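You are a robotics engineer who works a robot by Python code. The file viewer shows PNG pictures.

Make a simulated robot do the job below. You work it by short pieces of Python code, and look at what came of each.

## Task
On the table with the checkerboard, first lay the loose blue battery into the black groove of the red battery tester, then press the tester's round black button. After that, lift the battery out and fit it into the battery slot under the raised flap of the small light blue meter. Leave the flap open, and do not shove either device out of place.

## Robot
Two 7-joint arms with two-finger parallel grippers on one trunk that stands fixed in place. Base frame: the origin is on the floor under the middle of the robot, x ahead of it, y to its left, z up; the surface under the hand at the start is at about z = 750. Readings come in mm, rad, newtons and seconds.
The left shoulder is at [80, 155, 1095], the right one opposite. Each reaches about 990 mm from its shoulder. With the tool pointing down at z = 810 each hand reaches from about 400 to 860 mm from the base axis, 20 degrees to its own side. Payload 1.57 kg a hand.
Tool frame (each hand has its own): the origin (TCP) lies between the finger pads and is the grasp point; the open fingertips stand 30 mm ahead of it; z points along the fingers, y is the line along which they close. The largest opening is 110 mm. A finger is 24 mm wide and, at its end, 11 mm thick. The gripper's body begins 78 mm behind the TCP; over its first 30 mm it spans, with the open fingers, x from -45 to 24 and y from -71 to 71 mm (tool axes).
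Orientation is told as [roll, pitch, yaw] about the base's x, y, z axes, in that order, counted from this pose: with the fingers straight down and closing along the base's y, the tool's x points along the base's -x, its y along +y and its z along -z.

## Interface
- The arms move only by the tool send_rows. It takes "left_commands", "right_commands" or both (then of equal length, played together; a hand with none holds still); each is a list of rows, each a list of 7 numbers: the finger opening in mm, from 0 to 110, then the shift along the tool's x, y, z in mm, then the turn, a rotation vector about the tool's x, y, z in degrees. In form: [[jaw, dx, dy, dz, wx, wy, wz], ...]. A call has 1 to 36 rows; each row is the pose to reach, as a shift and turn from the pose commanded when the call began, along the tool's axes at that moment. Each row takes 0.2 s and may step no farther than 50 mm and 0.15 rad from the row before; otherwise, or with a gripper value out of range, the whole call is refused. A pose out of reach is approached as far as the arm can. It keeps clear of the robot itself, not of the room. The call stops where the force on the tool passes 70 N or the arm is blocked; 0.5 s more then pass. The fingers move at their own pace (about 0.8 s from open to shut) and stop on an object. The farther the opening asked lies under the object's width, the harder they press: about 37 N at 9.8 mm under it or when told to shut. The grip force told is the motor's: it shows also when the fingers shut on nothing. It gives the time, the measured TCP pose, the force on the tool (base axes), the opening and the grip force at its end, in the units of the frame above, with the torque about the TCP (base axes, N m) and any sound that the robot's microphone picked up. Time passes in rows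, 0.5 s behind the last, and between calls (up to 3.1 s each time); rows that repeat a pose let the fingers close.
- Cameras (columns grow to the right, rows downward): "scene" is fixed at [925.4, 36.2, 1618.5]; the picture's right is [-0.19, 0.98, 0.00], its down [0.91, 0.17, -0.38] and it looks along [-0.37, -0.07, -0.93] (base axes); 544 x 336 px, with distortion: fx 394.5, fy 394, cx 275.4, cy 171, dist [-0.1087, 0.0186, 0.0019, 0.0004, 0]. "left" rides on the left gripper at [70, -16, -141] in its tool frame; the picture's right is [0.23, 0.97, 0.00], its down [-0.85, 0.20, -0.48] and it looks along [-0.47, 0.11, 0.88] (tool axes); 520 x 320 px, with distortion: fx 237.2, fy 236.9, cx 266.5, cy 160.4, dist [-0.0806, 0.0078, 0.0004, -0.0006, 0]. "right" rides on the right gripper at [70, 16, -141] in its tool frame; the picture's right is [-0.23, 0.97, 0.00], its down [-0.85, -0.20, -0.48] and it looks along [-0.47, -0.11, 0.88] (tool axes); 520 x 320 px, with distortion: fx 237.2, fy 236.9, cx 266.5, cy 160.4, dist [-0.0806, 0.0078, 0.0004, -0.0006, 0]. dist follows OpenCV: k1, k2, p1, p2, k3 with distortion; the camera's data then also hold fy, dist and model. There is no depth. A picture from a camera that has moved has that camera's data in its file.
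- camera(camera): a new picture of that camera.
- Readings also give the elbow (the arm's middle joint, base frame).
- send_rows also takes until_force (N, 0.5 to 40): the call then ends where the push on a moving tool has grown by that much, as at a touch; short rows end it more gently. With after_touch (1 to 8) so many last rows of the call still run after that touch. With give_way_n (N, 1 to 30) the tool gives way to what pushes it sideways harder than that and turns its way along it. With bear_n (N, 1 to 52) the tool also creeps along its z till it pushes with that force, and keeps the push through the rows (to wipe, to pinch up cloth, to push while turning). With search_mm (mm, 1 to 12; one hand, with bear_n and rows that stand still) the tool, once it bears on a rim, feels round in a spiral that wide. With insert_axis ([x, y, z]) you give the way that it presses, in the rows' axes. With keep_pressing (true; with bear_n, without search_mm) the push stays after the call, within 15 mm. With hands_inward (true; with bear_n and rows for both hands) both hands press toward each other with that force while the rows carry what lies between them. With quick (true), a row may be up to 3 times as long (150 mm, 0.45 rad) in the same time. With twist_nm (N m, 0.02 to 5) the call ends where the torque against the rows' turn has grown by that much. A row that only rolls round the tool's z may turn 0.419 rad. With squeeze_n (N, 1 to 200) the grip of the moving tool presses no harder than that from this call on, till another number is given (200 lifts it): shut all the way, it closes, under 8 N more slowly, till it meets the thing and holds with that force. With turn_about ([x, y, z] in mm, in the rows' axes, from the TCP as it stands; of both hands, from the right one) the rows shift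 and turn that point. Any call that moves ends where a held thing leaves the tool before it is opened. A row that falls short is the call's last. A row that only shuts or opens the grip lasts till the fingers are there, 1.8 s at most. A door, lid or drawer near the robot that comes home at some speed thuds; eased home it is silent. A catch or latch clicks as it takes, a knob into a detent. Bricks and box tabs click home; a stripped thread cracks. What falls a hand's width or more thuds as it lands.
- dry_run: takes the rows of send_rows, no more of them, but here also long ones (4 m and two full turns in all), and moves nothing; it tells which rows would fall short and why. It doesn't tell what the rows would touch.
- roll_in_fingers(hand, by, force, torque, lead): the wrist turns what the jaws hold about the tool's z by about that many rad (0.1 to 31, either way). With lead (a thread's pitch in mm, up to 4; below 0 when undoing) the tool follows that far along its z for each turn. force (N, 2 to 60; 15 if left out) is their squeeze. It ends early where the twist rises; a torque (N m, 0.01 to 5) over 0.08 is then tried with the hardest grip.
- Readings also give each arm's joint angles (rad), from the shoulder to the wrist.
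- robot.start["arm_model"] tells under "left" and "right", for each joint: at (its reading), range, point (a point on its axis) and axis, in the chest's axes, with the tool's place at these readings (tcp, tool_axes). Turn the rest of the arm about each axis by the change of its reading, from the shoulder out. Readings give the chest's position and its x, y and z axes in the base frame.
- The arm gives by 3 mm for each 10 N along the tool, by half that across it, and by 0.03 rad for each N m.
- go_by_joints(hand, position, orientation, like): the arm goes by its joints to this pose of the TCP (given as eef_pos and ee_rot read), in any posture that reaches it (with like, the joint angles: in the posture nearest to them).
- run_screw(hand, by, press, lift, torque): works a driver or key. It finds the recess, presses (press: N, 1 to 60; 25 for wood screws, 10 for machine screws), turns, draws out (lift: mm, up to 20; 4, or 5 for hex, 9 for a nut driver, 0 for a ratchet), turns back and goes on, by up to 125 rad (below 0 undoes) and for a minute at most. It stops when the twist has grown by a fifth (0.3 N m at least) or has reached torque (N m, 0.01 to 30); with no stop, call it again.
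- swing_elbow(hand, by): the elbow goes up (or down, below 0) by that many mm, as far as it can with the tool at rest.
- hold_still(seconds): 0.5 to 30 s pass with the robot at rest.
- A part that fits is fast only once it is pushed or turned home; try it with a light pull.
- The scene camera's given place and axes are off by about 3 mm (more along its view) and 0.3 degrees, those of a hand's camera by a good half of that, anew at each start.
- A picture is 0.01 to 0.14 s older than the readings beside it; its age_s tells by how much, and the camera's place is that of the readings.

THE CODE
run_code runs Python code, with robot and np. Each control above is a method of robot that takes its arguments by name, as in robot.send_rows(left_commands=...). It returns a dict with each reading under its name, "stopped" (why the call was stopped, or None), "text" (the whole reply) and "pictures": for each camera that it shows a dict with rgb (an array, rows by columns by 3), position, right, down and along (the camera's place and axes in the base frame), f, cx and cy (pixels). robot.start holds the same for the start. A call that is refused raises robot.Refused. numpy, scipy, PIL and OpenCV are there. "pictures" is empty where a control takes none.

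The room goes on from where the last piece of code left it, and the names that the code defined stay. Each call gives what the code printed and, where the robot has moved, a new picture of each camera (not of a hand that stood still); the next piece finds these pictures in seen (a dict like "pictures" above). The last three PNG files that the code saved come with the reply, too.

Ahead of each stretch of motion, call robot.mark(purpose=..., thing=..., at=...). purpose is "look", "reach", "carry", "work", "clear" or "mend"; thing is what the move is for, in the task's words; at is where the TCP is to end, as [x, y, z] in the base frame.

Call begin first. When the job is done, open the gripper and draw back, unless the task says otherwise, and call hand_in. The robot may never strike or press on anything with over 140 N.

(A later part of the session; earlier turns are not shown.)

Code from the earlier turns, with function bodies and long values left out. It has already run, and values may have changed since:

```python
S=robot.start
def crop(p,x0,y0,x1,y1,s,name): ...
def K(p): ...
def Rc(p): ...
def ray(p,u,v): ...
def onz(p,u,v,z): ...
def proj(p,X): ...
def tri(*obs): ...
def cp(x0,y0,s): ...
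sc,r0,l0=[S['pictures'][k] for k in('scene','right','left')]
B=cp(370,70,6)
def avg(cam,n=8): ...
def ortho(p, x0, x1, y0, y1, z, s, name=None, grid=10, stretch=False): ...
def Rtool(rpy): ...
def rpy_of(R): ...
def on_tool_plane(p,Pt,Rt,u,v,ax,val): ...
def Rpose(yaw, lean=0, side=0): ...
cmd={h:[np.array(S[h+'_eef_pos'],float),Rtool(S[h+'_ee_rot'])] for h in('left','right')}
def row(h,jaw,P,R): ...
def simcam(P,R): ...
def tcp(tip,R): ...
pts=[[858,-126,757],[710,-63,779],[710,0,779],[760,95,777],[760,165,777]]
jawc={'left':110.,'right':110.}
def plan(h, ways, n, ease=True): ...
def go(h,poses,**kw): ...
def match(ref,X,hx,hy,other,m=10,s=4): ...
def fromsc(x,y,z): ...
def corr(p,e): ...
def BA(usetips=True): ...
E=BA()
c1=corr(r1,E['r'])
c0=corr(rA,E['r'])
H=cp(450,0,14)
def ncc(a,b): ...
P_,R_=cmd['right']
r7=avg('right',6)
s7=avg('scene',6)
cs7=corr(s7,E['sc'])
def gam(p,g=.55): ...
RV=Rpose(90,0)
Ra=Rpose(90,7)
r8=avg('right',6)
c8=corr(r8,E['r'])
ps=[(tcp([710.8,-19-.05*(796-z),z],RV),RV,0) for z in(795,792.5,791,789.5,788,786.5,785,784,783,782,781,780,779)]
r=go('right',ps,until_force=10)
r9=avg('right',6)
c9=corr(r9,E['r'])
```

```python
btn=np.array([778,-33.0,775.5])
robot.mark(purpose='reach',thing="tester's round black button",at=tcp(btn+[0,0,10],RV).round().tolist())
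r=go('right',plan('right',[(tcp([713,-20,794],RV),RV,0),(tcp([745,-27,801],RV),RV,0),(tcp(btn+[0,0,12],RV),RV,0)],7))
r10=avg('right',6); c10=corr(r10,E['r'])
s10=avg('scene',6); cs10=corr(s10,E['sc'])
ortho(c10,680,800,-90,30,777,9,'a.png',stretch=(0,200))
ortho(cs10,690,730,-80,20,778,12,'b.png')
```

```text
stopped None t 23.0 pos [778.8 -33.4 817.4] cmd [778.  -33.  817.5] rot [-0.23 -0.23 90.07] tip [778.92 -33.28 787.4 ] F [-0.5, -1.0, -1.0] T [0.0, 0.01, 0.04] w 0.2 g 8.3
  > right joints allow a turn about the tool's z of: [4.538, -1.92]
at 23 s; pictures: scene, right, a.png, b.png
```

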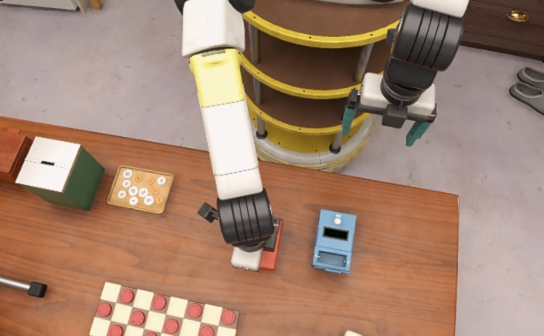

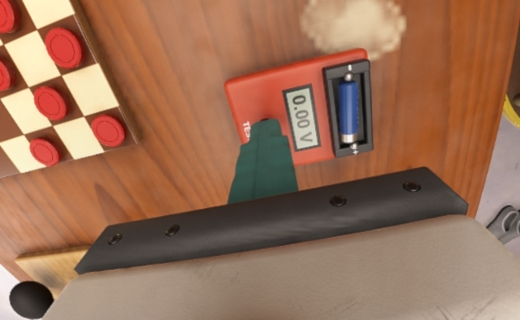

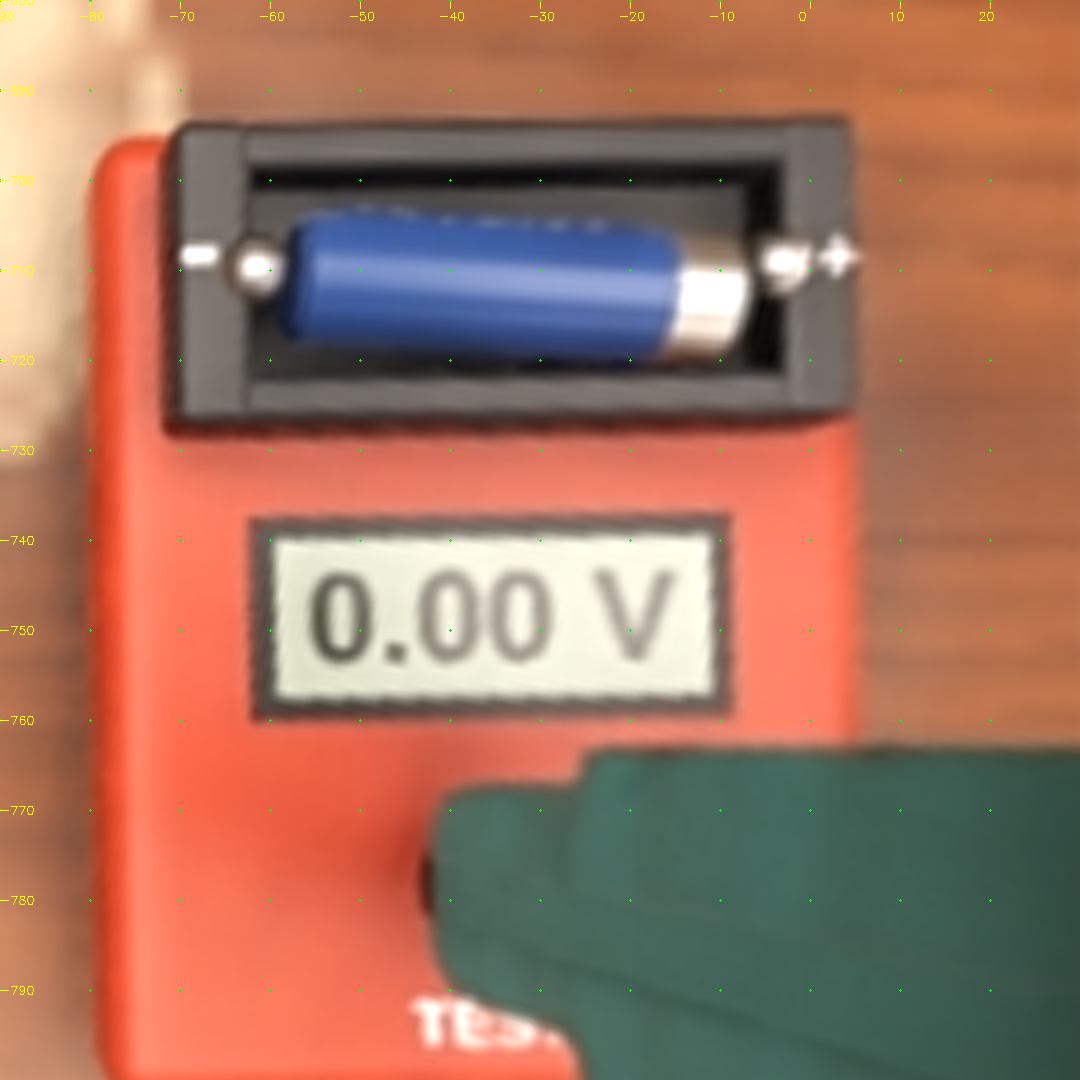

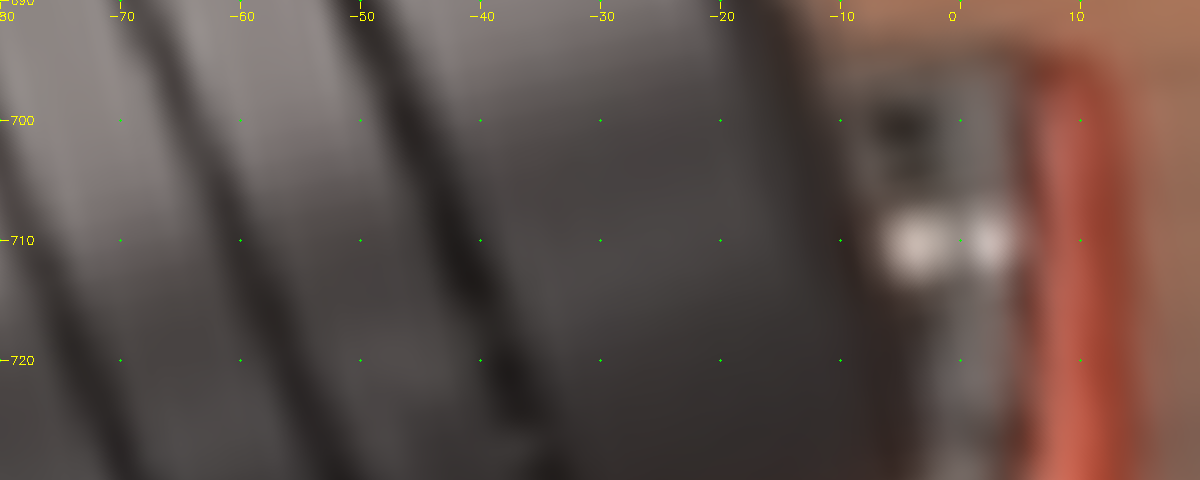

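```python
robot.mark(purpose='work',thing="press the tester's round black button",at=[778,-33,801])
ps=[(tcp([777.6,-33,z],RV),RV,0) for z in(783,779,776.5,775,773.5,772,770.5,769,768,767,766)]
r=go('right',ps,until_force=8)
r11=avg('right',3); c11=corr(r11,E['r'])
ortho(c11,680,800,-90,30,777,9,'a.png',stretch=(0,220))
```

```text
stopped stopped in row 11 (right hand): the force on the tool changed by as much as was asked; the commanded pose now lies on the row's line, as far along as the tool got t 25.8 pos [779.1 -33.8 801.9] cmd [779.1 -33.8 801.9] rot [-0.34 -0.23 90.07] tip [779.28 -33.68 771.9 ] F [0.9, 0.4, 1.7] T [-0.05, -0.03, -0.01] w 0.2 g 8.8
  > right joints allow a turn about the tool's z of: [4.538, -1.92]
  > heard: click, click, click
  > stopped in row 11 (right hand): the force on the tool changed by as much as was asked; the commanded pose now lies on the row's line, as far along as the tool got
at 26 s; pictures: scene, right, a.png
```

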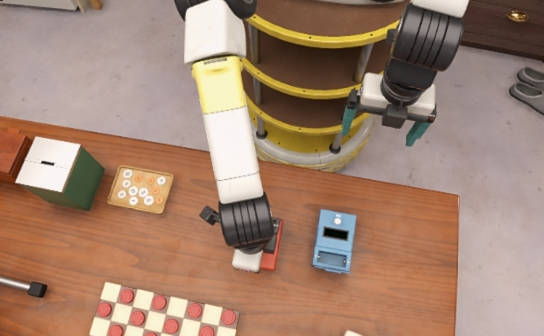

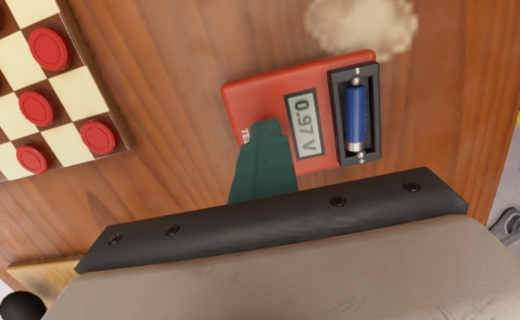

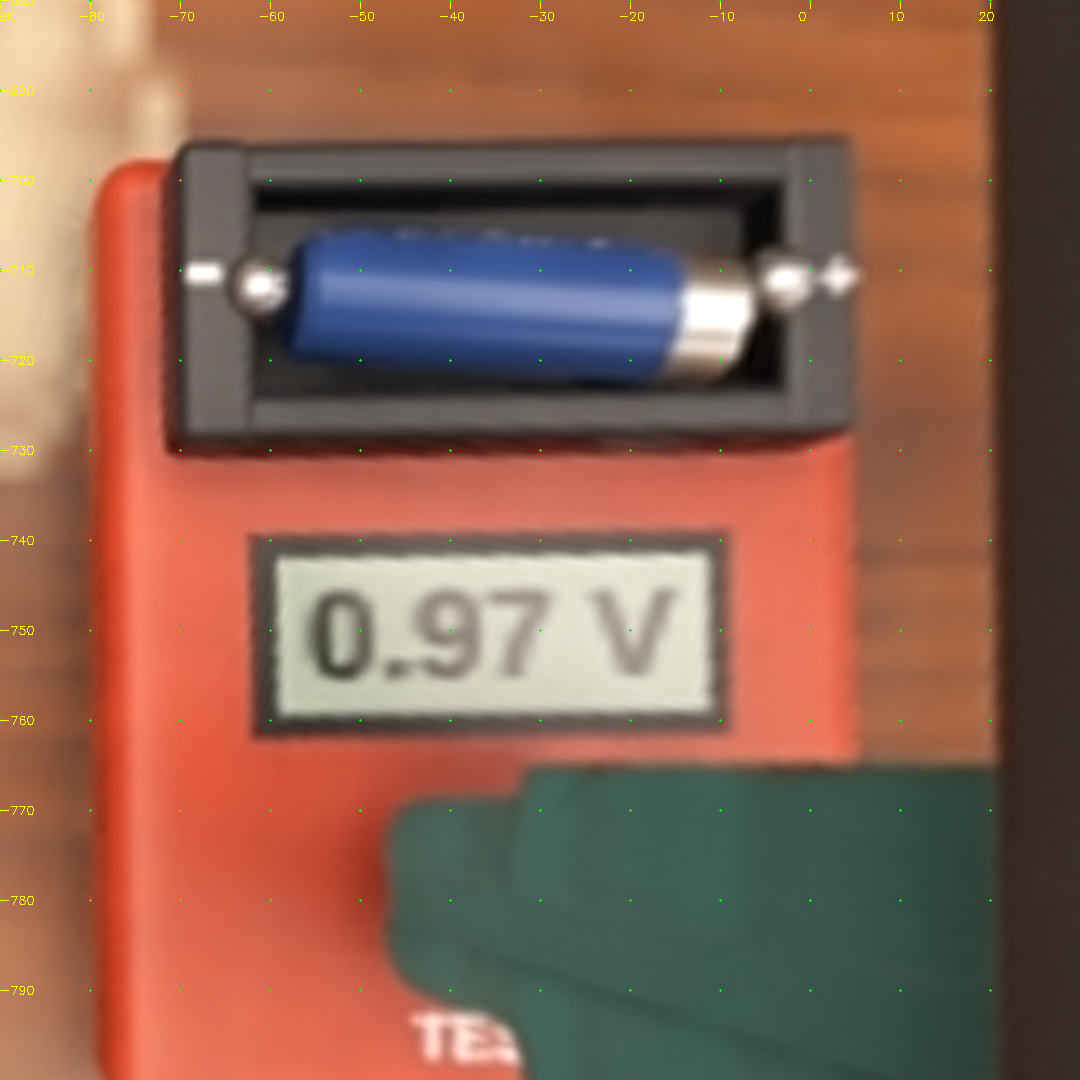

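```python
Ptl=np.array(S['left_eef_pos']);Rtl=Rtool(S['left_ee_rot'])
camPl=Rtl.T@(l0['position']-Ptl); camRl=Rtl.T@Rc(l0)
def simcaml(P,R):
    p=dict(l0); M=R@camRl; p['position']=np.array(P)+R@camPl; p['right'],p['down'],p['along']=M.T; return p
for P,yaw in [([660,70,910],35),([670,55,900],40),([680,40,900],50),([660,70,910],-35),([670,55,900],-45),([680,40,900],-55)]:
    p=simcaml(P,Rpose(yaw)); print(P,yaw,proj(p,pts[1:]).round().tolist(),np.linalg.norm(p['position']-pts[3]).round())
print(proj(l0,[Ptl+Rtl@[12,y,z] for y,z in((-24,30),(-13,30),(13,30),(24,30),(-35,-30),(35,-30))]).round().tolist())
for yaw in(90,-90):
    print(robot.dry_run(left_commands=[row('left',26,[660,70,910],Rpose(yaw)),row('left',26,[760,130,840],Rpose(0)),row('left',26,[760,180,840],Rpose(-yaw))])['text'])
```

```text
[660, 70, 910] 35 [[147.0, 44.0], [191.0, 88.0], [222.0, 166.0], [258.0, 197.0]] 322.0
[670, 55, 900] 40 [[164.0, 39.0], [206.0, 88.0], [229.0, 170.0], [262.0, 204.0]] 312.0
[680, 40, 900] 50 [[191.0, 29.0], [224.0, 86.0], [230.0, 170.0], [255.0, 207.0]] 311.0
[660, 70, 910] -35 [[189.0, 174.0], [230.0, 158.0], [311.0, 165.0], [362.0, 147.0]] 321.0
[670, 55, 900] -45 [[206.0, 178.0], [245.0, 155.0], [331.0, 149.0], [384.0, 121.0]] 304.0
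[680, 40, 900] -55 [[222.0, 175.0], [258.0, 145.0], [345.0, 125.0], [397.0, 86.0]] 296.0
[[237.0, 117.0], [252.0, 120.0], [285.0, 127.0], [299.0, 130.0], [204.0, 148.0], [331.0, 174.0]]
every row is in reach
every row is in reach
at 26 s; pictures: scene
```

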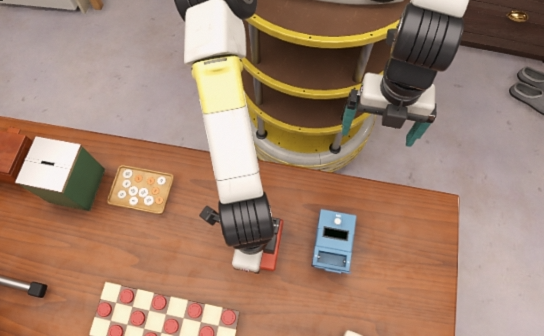

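```python
def go2(pl,pr,**kw):
    r=robot.send_rows(left_commands=[row('left',j,P,R) for P,R,j in pl],right_commands=[row('right',j,P,R) for P,R,j in pr],**kw)
    for h,ps in(('left',pl),('right',pr)):
        cmd[h]=[np.array(ps[-1][0],float),ps[-1][1]] if r['stopped'] is None else [np.array(r[h+'_eef_pos'],float),Rtool(r[h+'_ee_rot'])]
        jawc[h]=ps[-1][2]
    print(r['text']); return r
n=11
pr=plan('right',[([778,-38,830],Rpose(88),2),([725,-125,905],Rpose(65),30),([660,-240,950],Rpose(35),60)],n)
pl=plan('left',[([680,40,900],Rpose(-55),28)],n)
print(robot.dry_run(left_commands=[row('left',j,P,R) for P,R,j in pl],right_commands=[row('right',j,P,R) for P,R,j in pr])['text'])
robot.mark(purpose='reach',thing='blue battery in the groove of the tester',at=[712,-32,807])
r=go2(pl,pr)
l1=avg('left',6); d1=corr(l1,E['l'])
s12=avg('scene',8); cs12=corr(s12,E['sc'])
ortho(d1,725,810,80,185,775,11,'a.png')
ortho(cs12,690,730,-80,20,777,12,'b.png')
```

```text
every row is in reach
time_s: 29.1
left_eef_pos: [678.2, 40.8, 900.2]
left_ee_rot: [-0.001, -0.004, -0.958]
left_contact_force: [-0.8, -0.5, -0.7]
left_torque: [0.0, -0.01, 0.03]
left_width: 28.3
left_gripper_force: 0.1
left_joint angles: [-0.108, 0.846, 0.145, 1.449, -0.337, 0.906, -0.538]
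left_elbow: [395.3, 150.0, 1328.8]
right_eef_pos: [657.1, -239.7, 952.0]
right_ee_rot: [0.002, 0.005, 0.608]
right_contact_force: [-0.8, -0.5, 0.6]
right_torque: [0.04, 0.01, -0.01]
right_width: 60.0
right_gripper_force: 0.1
right_joint angles: [0.199, 0.668, 0.127, 1.529, -0.295, 0.955, -0.538]
right_elbow: [345.2, -248.2, 1367.0]
left joints allow a turn about the tool's z of: [2.793, -4.363]
right joints allow a turn about the tool's z of: [4.538, -2.967]
chest position: [84.5, -0.5, 1094.3]
chest axes: [[1.0, -0.0001, -0.004], [0.0001, 1.0, 0.0005], [0.004, -0.0005, 1.0]]
at 29 s; pictures: scene, right, left, a.png, b.png
```

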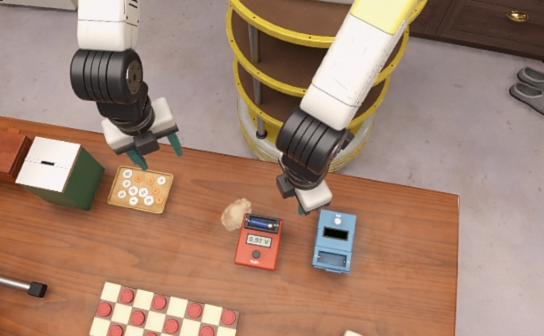

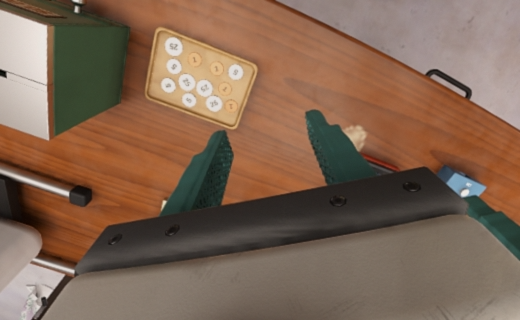

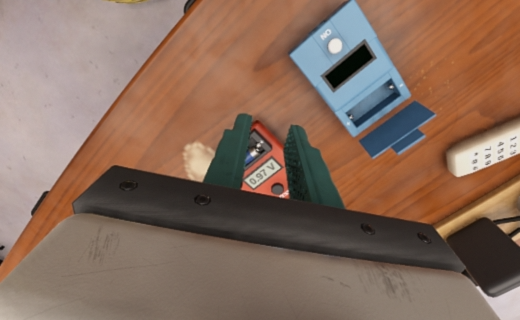

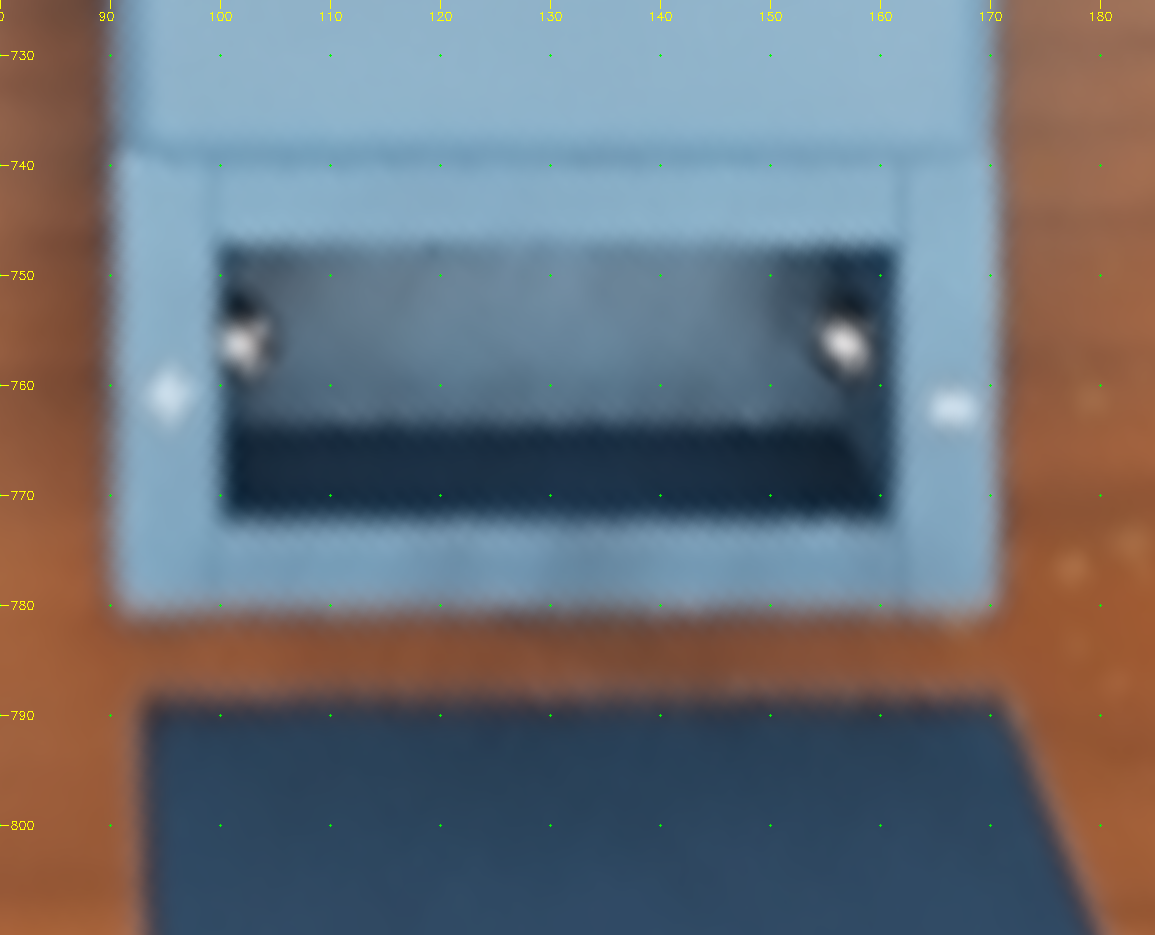

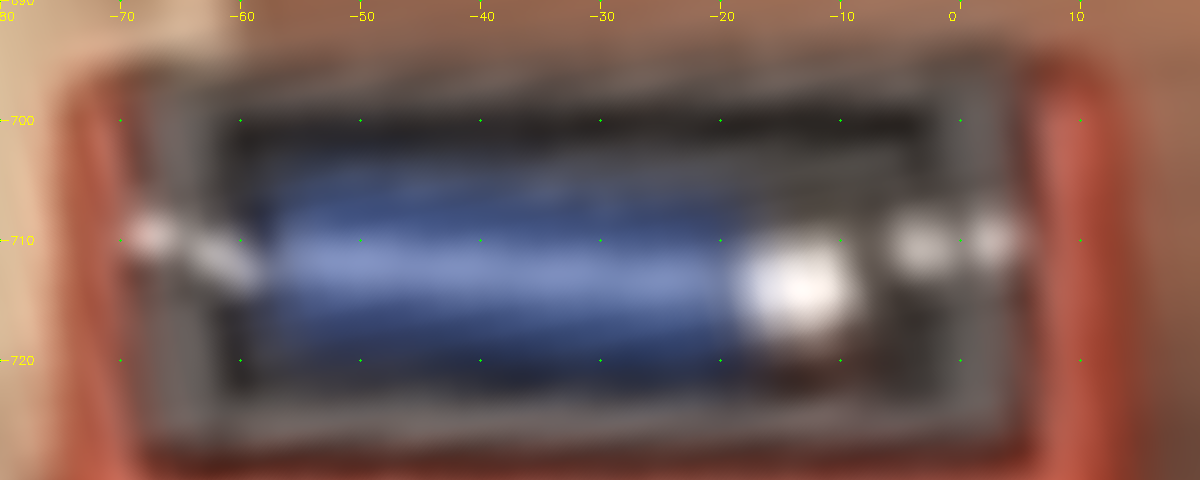

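```python
RL=Rpose(-93.5)
r=go('left',plan('left',[(tcp([707,-21,818],RL),Rpose(-87),26),(tcp([712.6,-32.3,794],RL),RL,24)],8))
l2=avg('left',6); d2=corr(l2,E['l']); pl2=(np.array(r['left_eef_pos']),Rtool(r['left_ee_rot']))
ortho(d2,680,770,-80,20,776.5,11,'a.png',stretch=(0,200))
crop(gam(l2),225,75,315,175,11,'b.png')
print(l2['position']-(pl2[0]+pl2[1]@camPl))
```

```text
stopped None t 31.1 pos [711.  -31.7 824.7] cmd [712.6 -32.3 824. ] rot [ -0.23   0.   -93.45] tip [710.88 -31.69 794.7 ] F [0.0, -0.1, 0.1] T [0.02, -0.01, 0.02] w 25.1 g 0.0
  > left joints allow a turn about the tool's z of: [2.094, -4.887]
[ 0.34 -1.77  0.28]
at 31 s; pictures: scene, left, a.png, b.png
```

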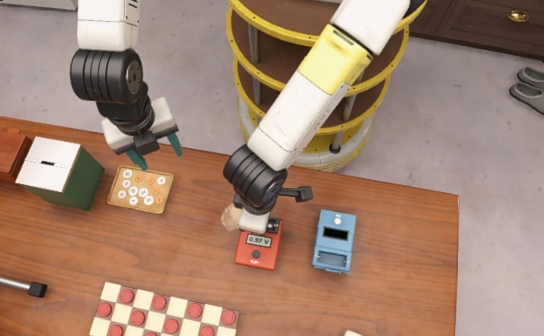

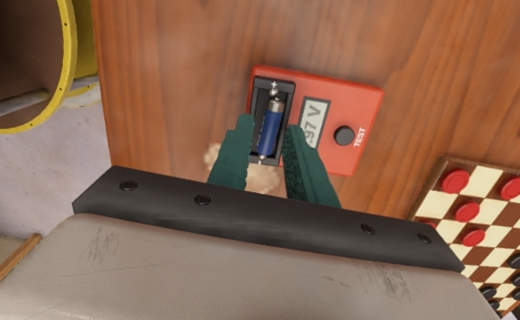

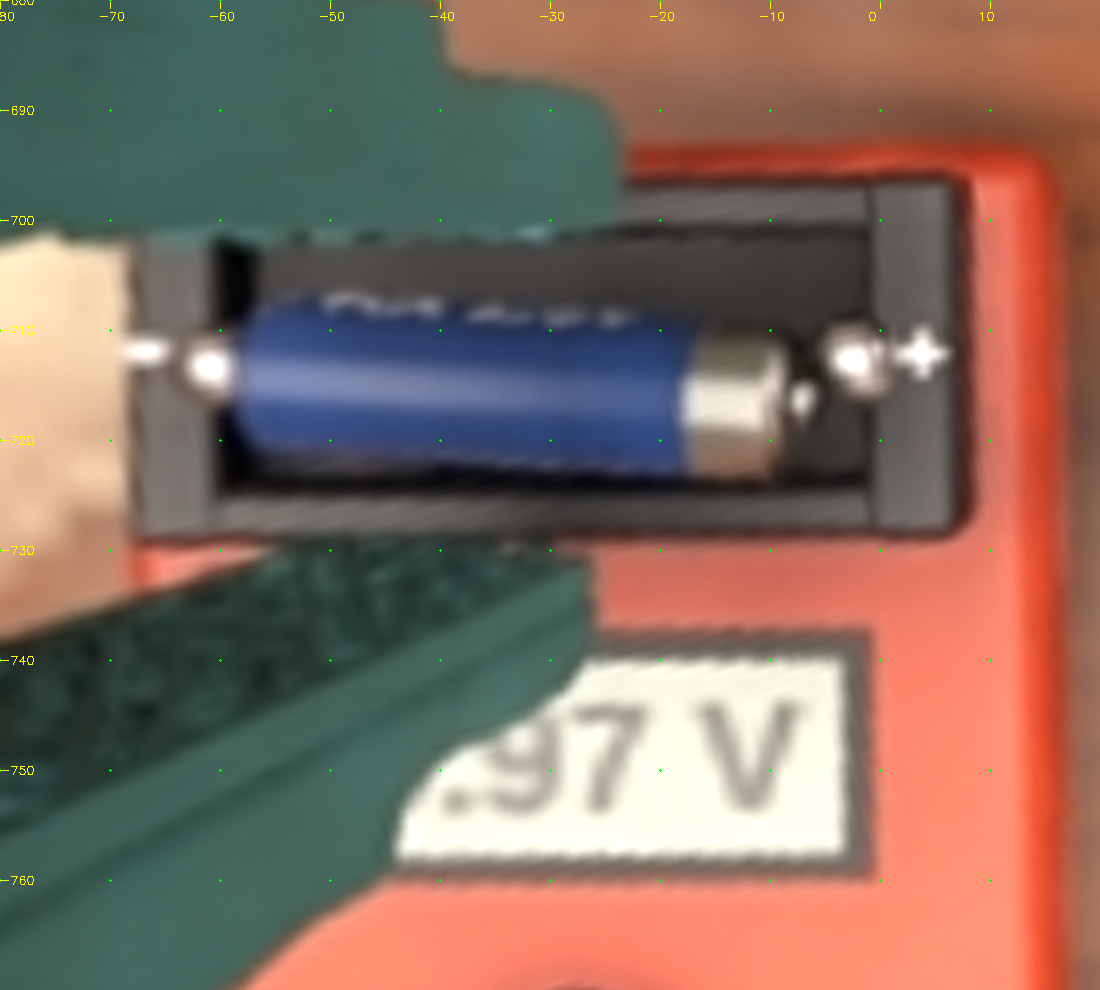

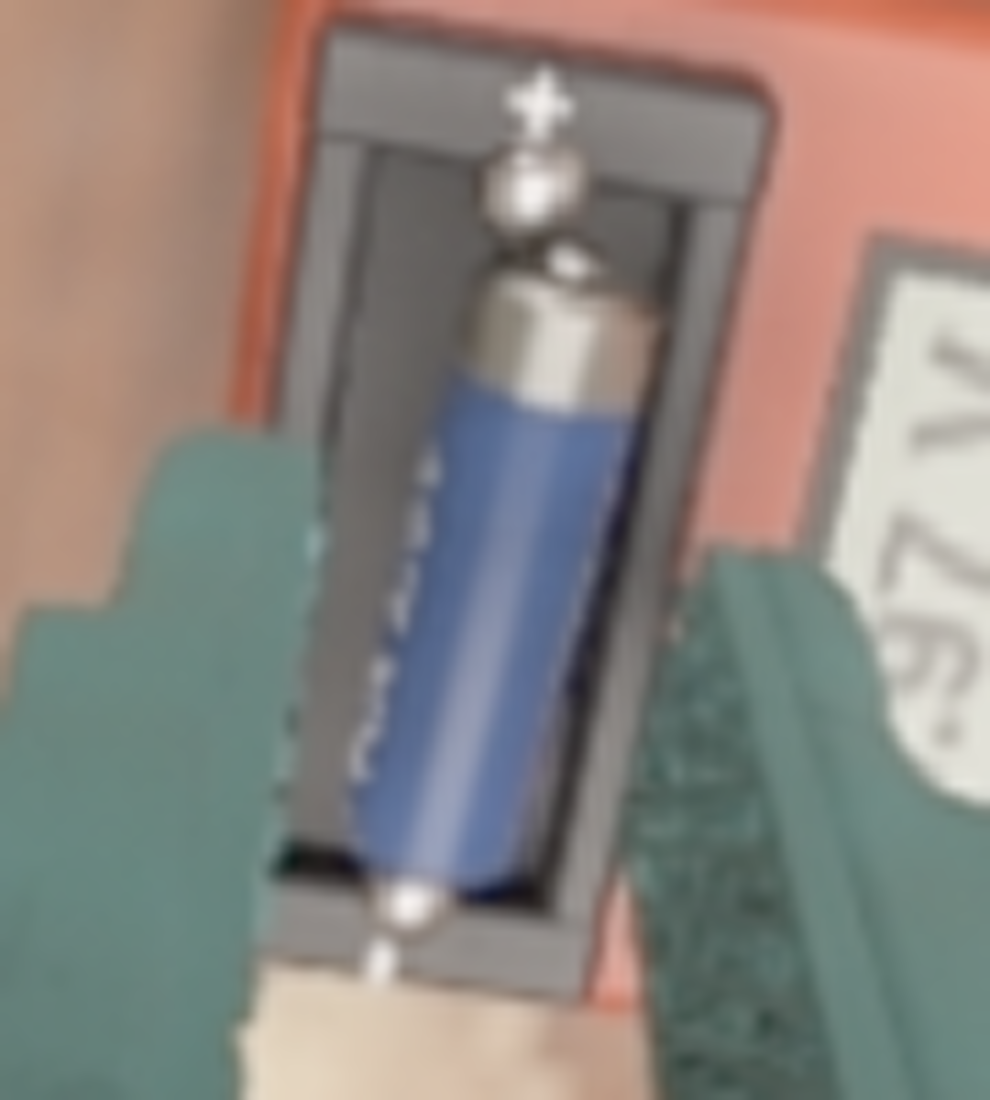

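```python
def toolof(p):
    R=Rc(p)@camRl.T; return np.array(p['position'])-R@camPl,R
print(camPl)
Pq,Rq=toolof(l2); tq=Pq+30*Rq[:,2]; print(tq,np.degrees(rpy_of(Rq)))
Lc=cp(225,75,11)
fa,fb=onz(d2,*Lc(322,448),tq[2]),onz(d2,*Lc(704,543),tq[2]); fc=onz(d2,*Lc(620,810),tq[2]); print('finger near corners',fa,fb,(fa+fb)/2,'far',fc)
print('battery',[onz(d2,*Lc(*uv),776.4) for uv in((478,280),(662,320),(352,845),(520,878))])
q=robot.camera(camera='left'); print(q['text'])
```

```text
[  71.5   -15.53 -140.96]
[711.75 -32.75 794.72] [ -0.11   0.24 -93.34]
finger near corners [700.69 -17.99 794.72] [727.65 -20.19 794.72] [714.17 -19.09 794.72] far [725.99 -41.22 794.72]
battery [array([710.01,  -9.38, 776.4 ]), array([723.83,  -9.97, 776.4 ]), array([707.95, -56.43, 776.4 ]), array([721.89, -57.05, 776.4 ])]
taken
at 31 s; pictures: none, as the robot has not moved
```

```python
camPl=np.array([70,-16,-141.])
xy=[714.5,-33.3]
ps=[(tcp([*xy,z],RL),RL,20) for z in(790,786,782.5,780,778.5,777.5,776.5,775.5,774.5,773.5)]
r=go('left',ps,until_force=3)
l3=avg('left',6); d3=corr(l3,E['l']); Pq,Rq=toolof(l3); print(Pq+30*Rq[:,2])
ortho(d3,680,770,-80,20,776.5,11,'a.png',stretch=(0,200))
```

```text
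stopped stopped in row 9 (left hand): the force on the tool changed by as much as was asked; the commanded pose now lies on the row's line, as far along as the tool got t 33.5 pos [713.6 -32.5 807.6] cmd [713.6 -32.5 807.6] rot [ -0.23   0.   -93.45] tip [713.48 -32.49 777.6 ] F [0.2, 0.4, -0.3] T [0.01, 0.0, -0.01] w 20.4 g 0.0
  > left joints allow a turn about the tool's z of: [2.094, -4.887]
  > stopped in row 9 (left hand): the force on the tool changed by as much as was asked; the commanded pose now lies on the row's line, as far along as the tool got
[713.11 -32.96 777.56]
at 33 s; pictures: scene, left, a.png
```

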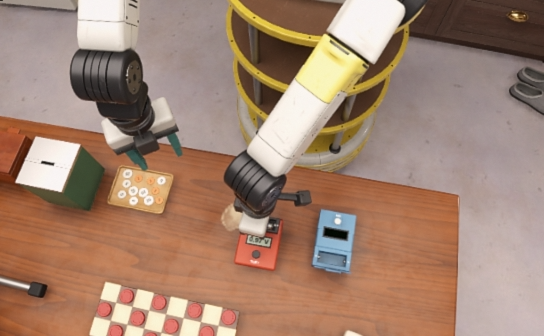

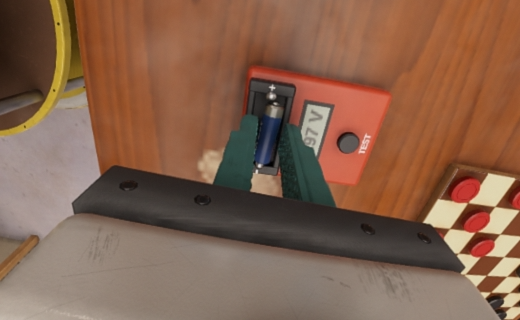

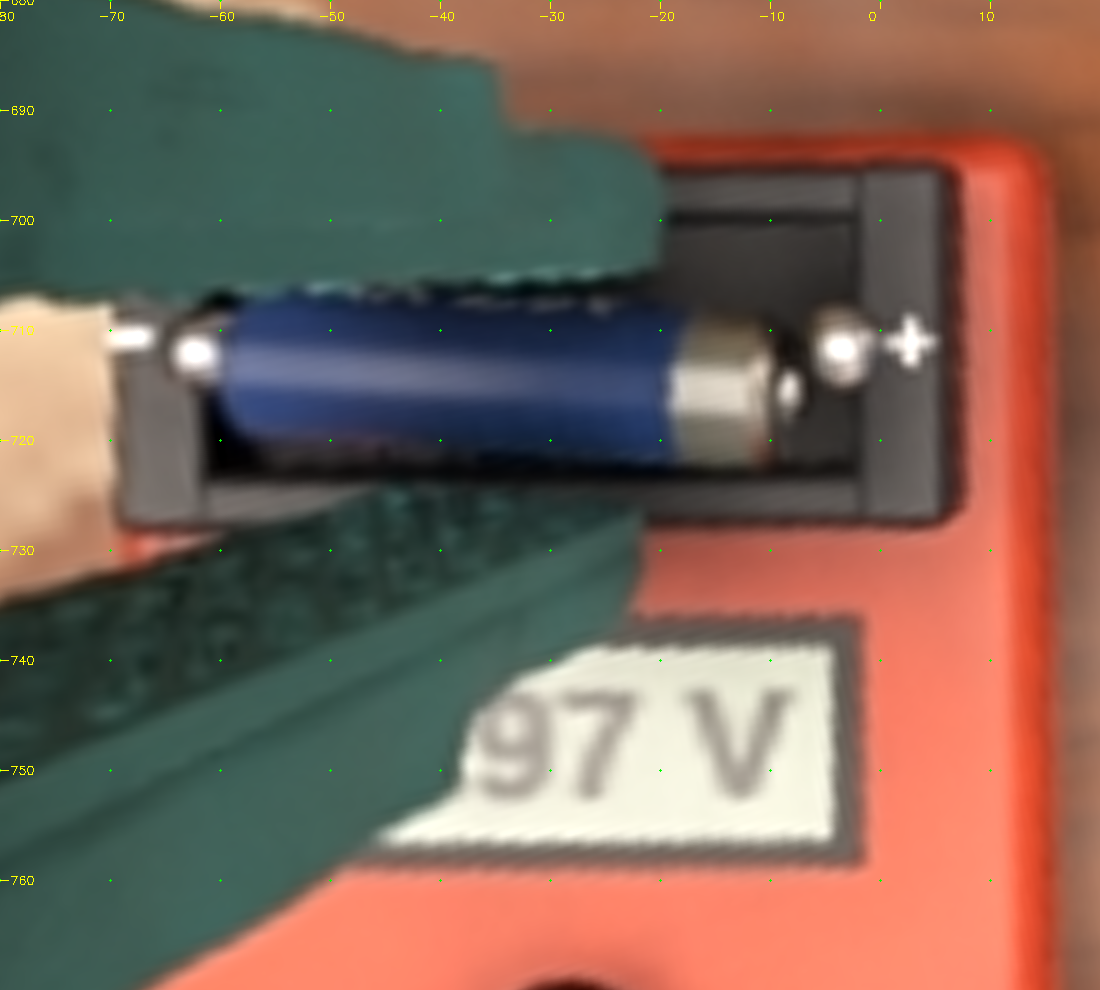

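```python
P_,R_=cmd['left']
r=go('left',[(P_+[0,0,-.7],R_,0)]*2,squeeze_n=15)
l4=avg('left',6); d4=corr(l4,E['l']); Pq,Rq=toolof(l4); print(Pq+30*Rq[:,2])
ortho(d4,680,770,-80,20,776.5,11,'a.png',stretch=(0,200))
crop(gam(l4),225,85,315,185,11,'b.png')
```

```text
stopped None t 34.8 pos [711.9 -32.6 806.5] cmd [713.6 -32.5 806.9] rot [  0.     0.17 -93.45] tip [711.91 -32.51 776.5 ] F [-0.4, -0.7, 2.9] T [-0.02, -0.03, 0.0] w 12.5 g 14.3
  > left joints allow a turn about the tool's z of: [2.094, -4.887]
[711.32 -32.7  779.38]
at 35 s; pictures: scene, left, a.png, b.png
```

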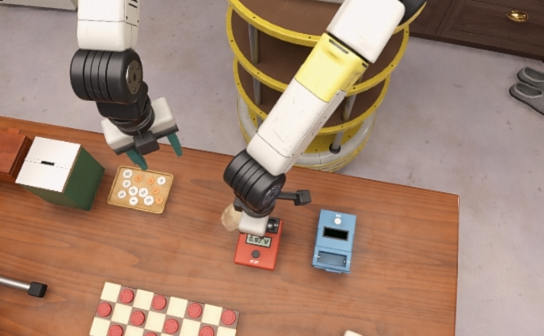

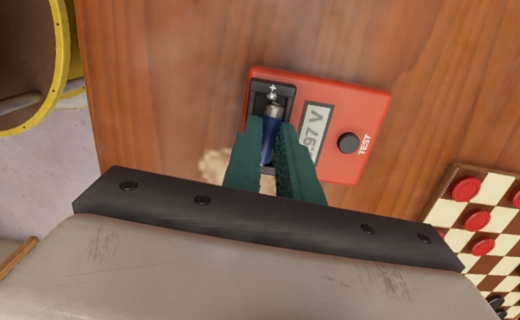

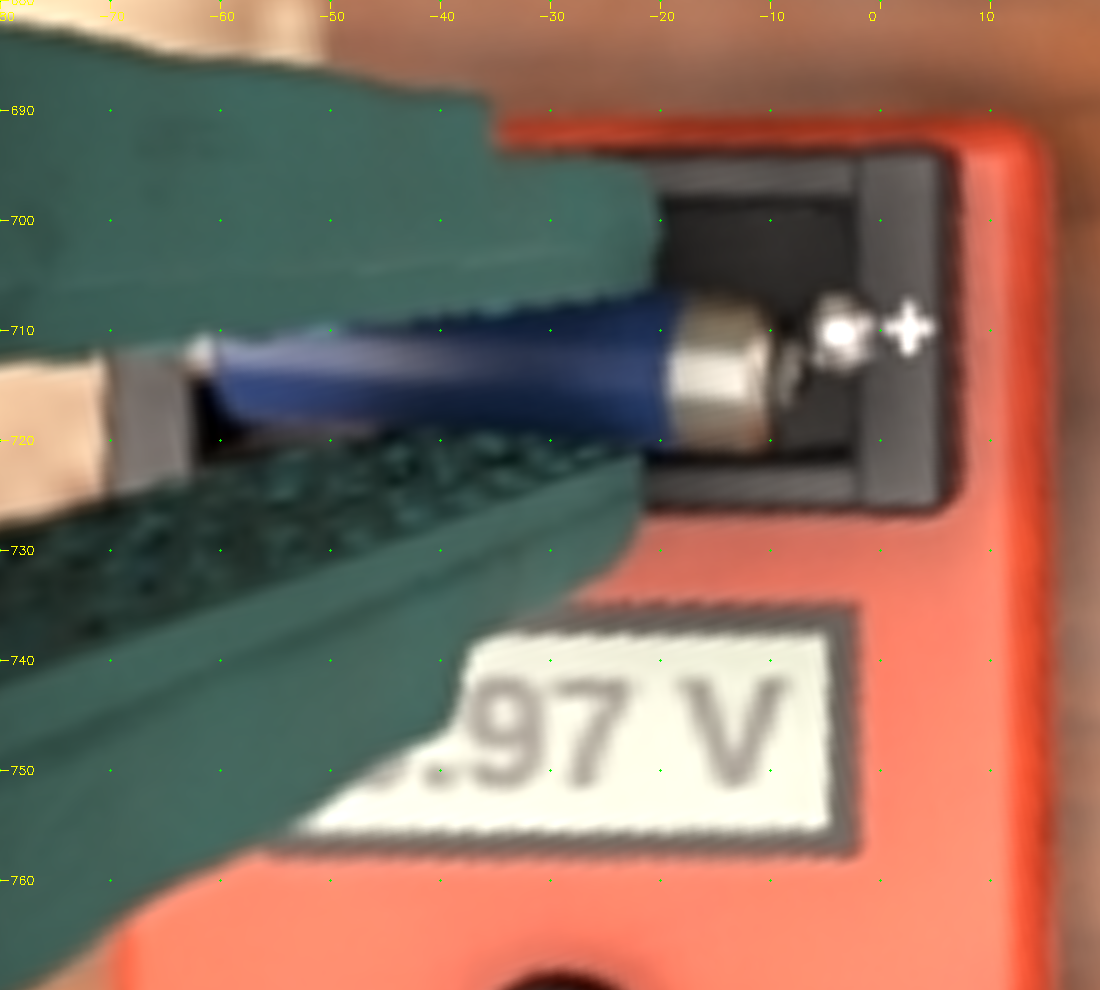

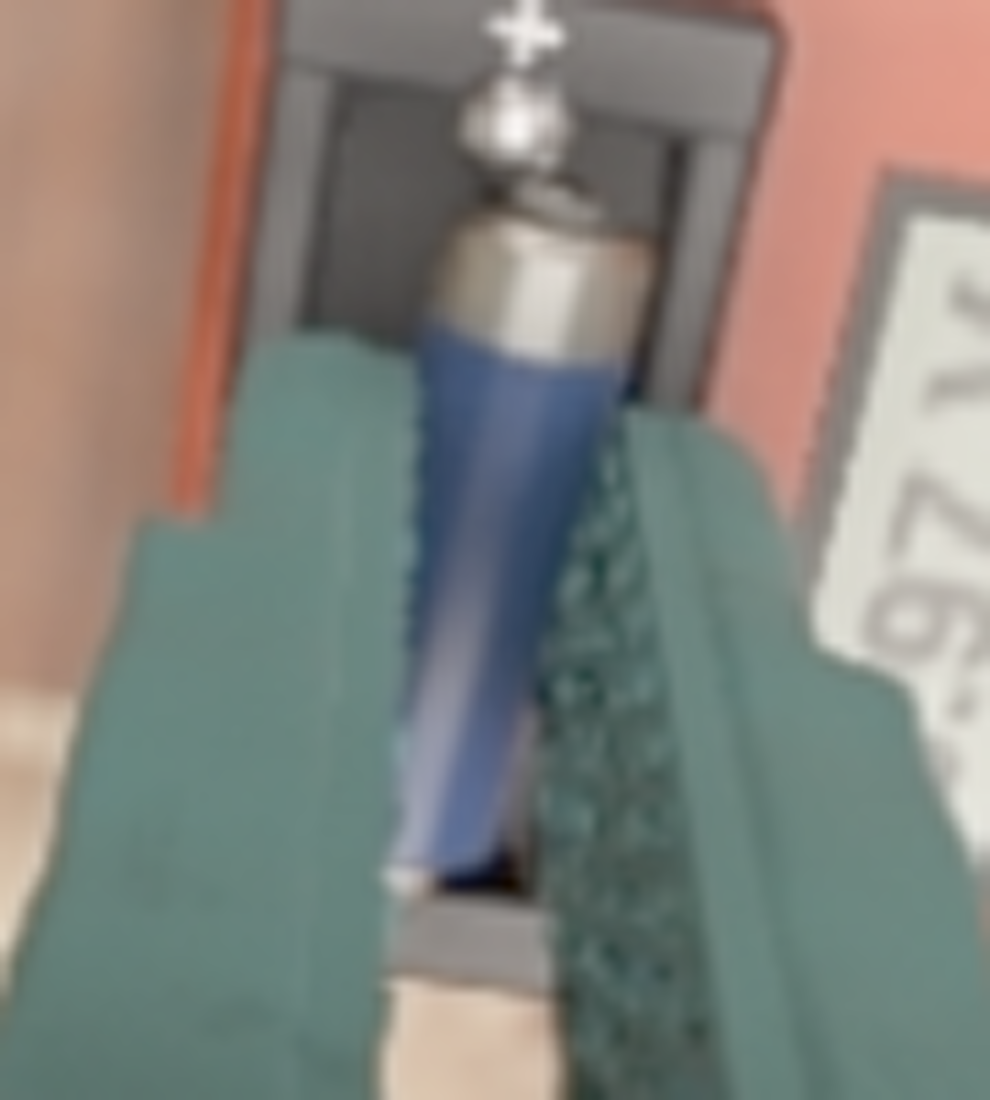

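```python
robot.mark(purpose='carry',thing='blue battery from the tester to the battery slot of the light blue meter',at=[760,131,806])
P_,R_=cmd['left']
r=go('left',[(P_+[0,0,dz],R_,0) for dz in(2,5,9,14,21,28)])
l5=avg('left',6); d5=corr(l5,E['l'])
crop(gam(l5),225,85,315,185,11,'b.png')
```

```text
stopped None t 36.5 pos [711.5 -32.8 833.9] cmd [713.6 -32.5 834.9] rot [  0.     0.17 -93.33] tip [711.51 -32.71 803.9 ] F [-0.2, -0.3, -0.5] T [-0.03, -0.01, 0.0] w 12.6 g 14.0
  > left joints allow a turn about the tool's z of: [2.094, -4.712]
at 36 s; pictures: scene, left, b.png
```

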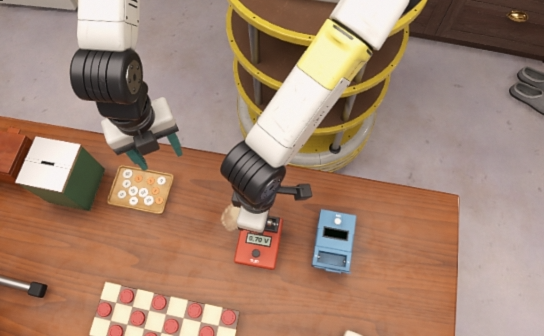

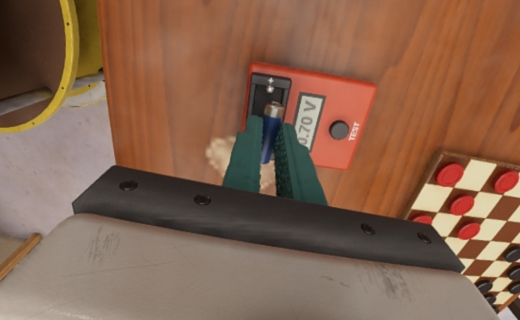

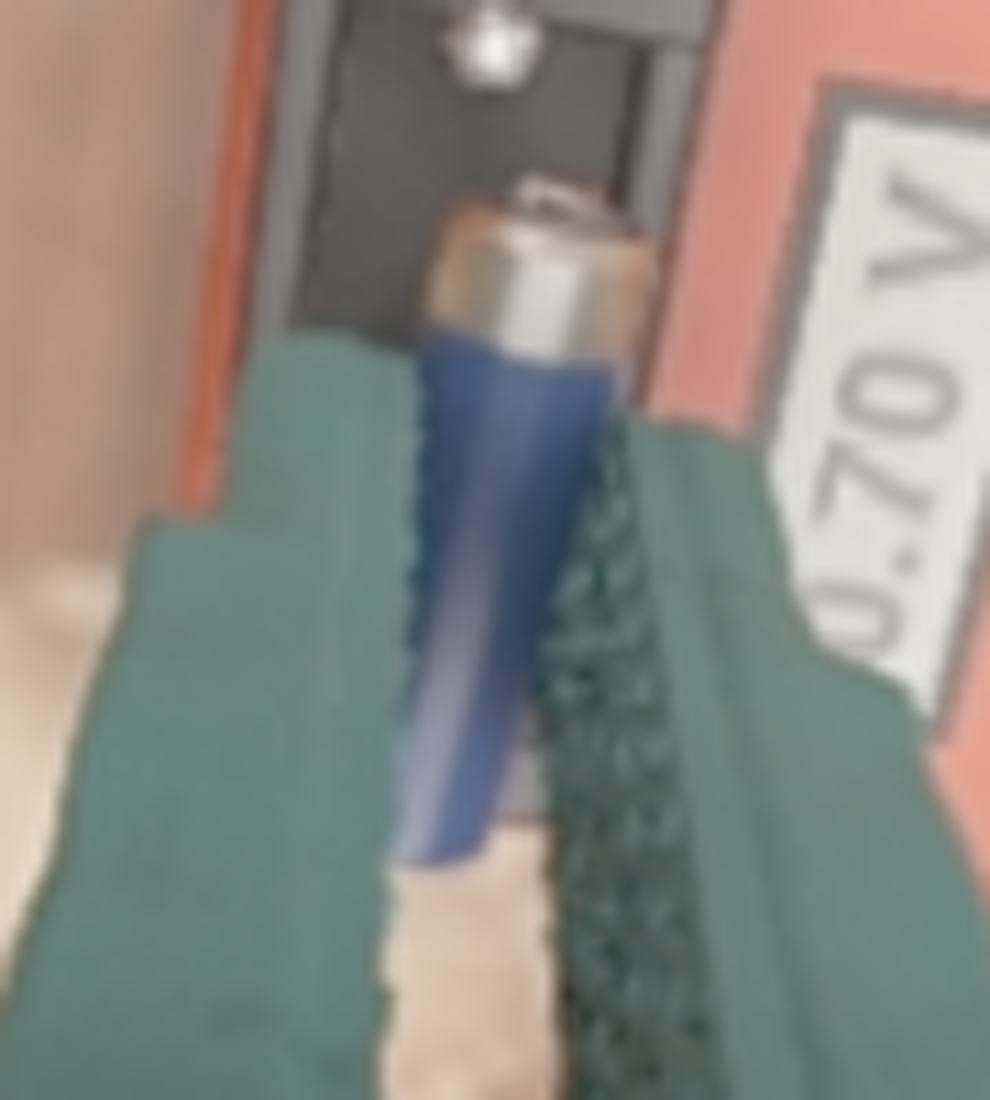

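```python
crop(l1,335,65,445,165,10,'a.png'); crop(l5,205,100,345,220,8,'b.png')
print('flap bottom -y',tri((c1,*H(380,958)),(c0,*B(610,581)),(d1,*proj(d1,[788.2,92.6,775])[0])))
print('flap top -y',tri((c1,*H(685,1118)),(c0,*B(690,655)),(d1,372,158)))
Pq,Rq=toolof(l5)
for uv in[(296,127),(300,144),(307,148),(311,165),(318,182),(327,205),(247,118),(244,132),(237,132),(230,155),(223,184)]:
    print(uv,on_tool_plane(d5,Pq,Rq,*uv,0,12))
```

```text
flap bottom -y (array([783.08,  92.38, 784.74]), [0.47, 0.54, 0.73])
flap top -y (array([789.09,  92.64, 818.58]), [0.4, 0.69, 0.88])
(296, 127) [12.   20.18 26.67]
(300, 144) [12.   19.27 -4.16]
(307, 148) [12.   23.32 -8.08]
(311, 165) [ 12.    22.16 -29.78]
(318, 182) [ 12.    22.93 -45.96]
(327, 205) [ 12.    23.55 -63.06]
(247, 118) [ 12.   -16.87  22.43]
(244, 132) [ 12.   -16.79  -4.33]
(237, 132) [ 12.   -20.91  -6.64]
(230, 155) [ 12.   -21.05 -37.  ]
(223, 184) [ 12.   -20.51 -62.04]
at 36 s; pictures: a.png, b.png
```

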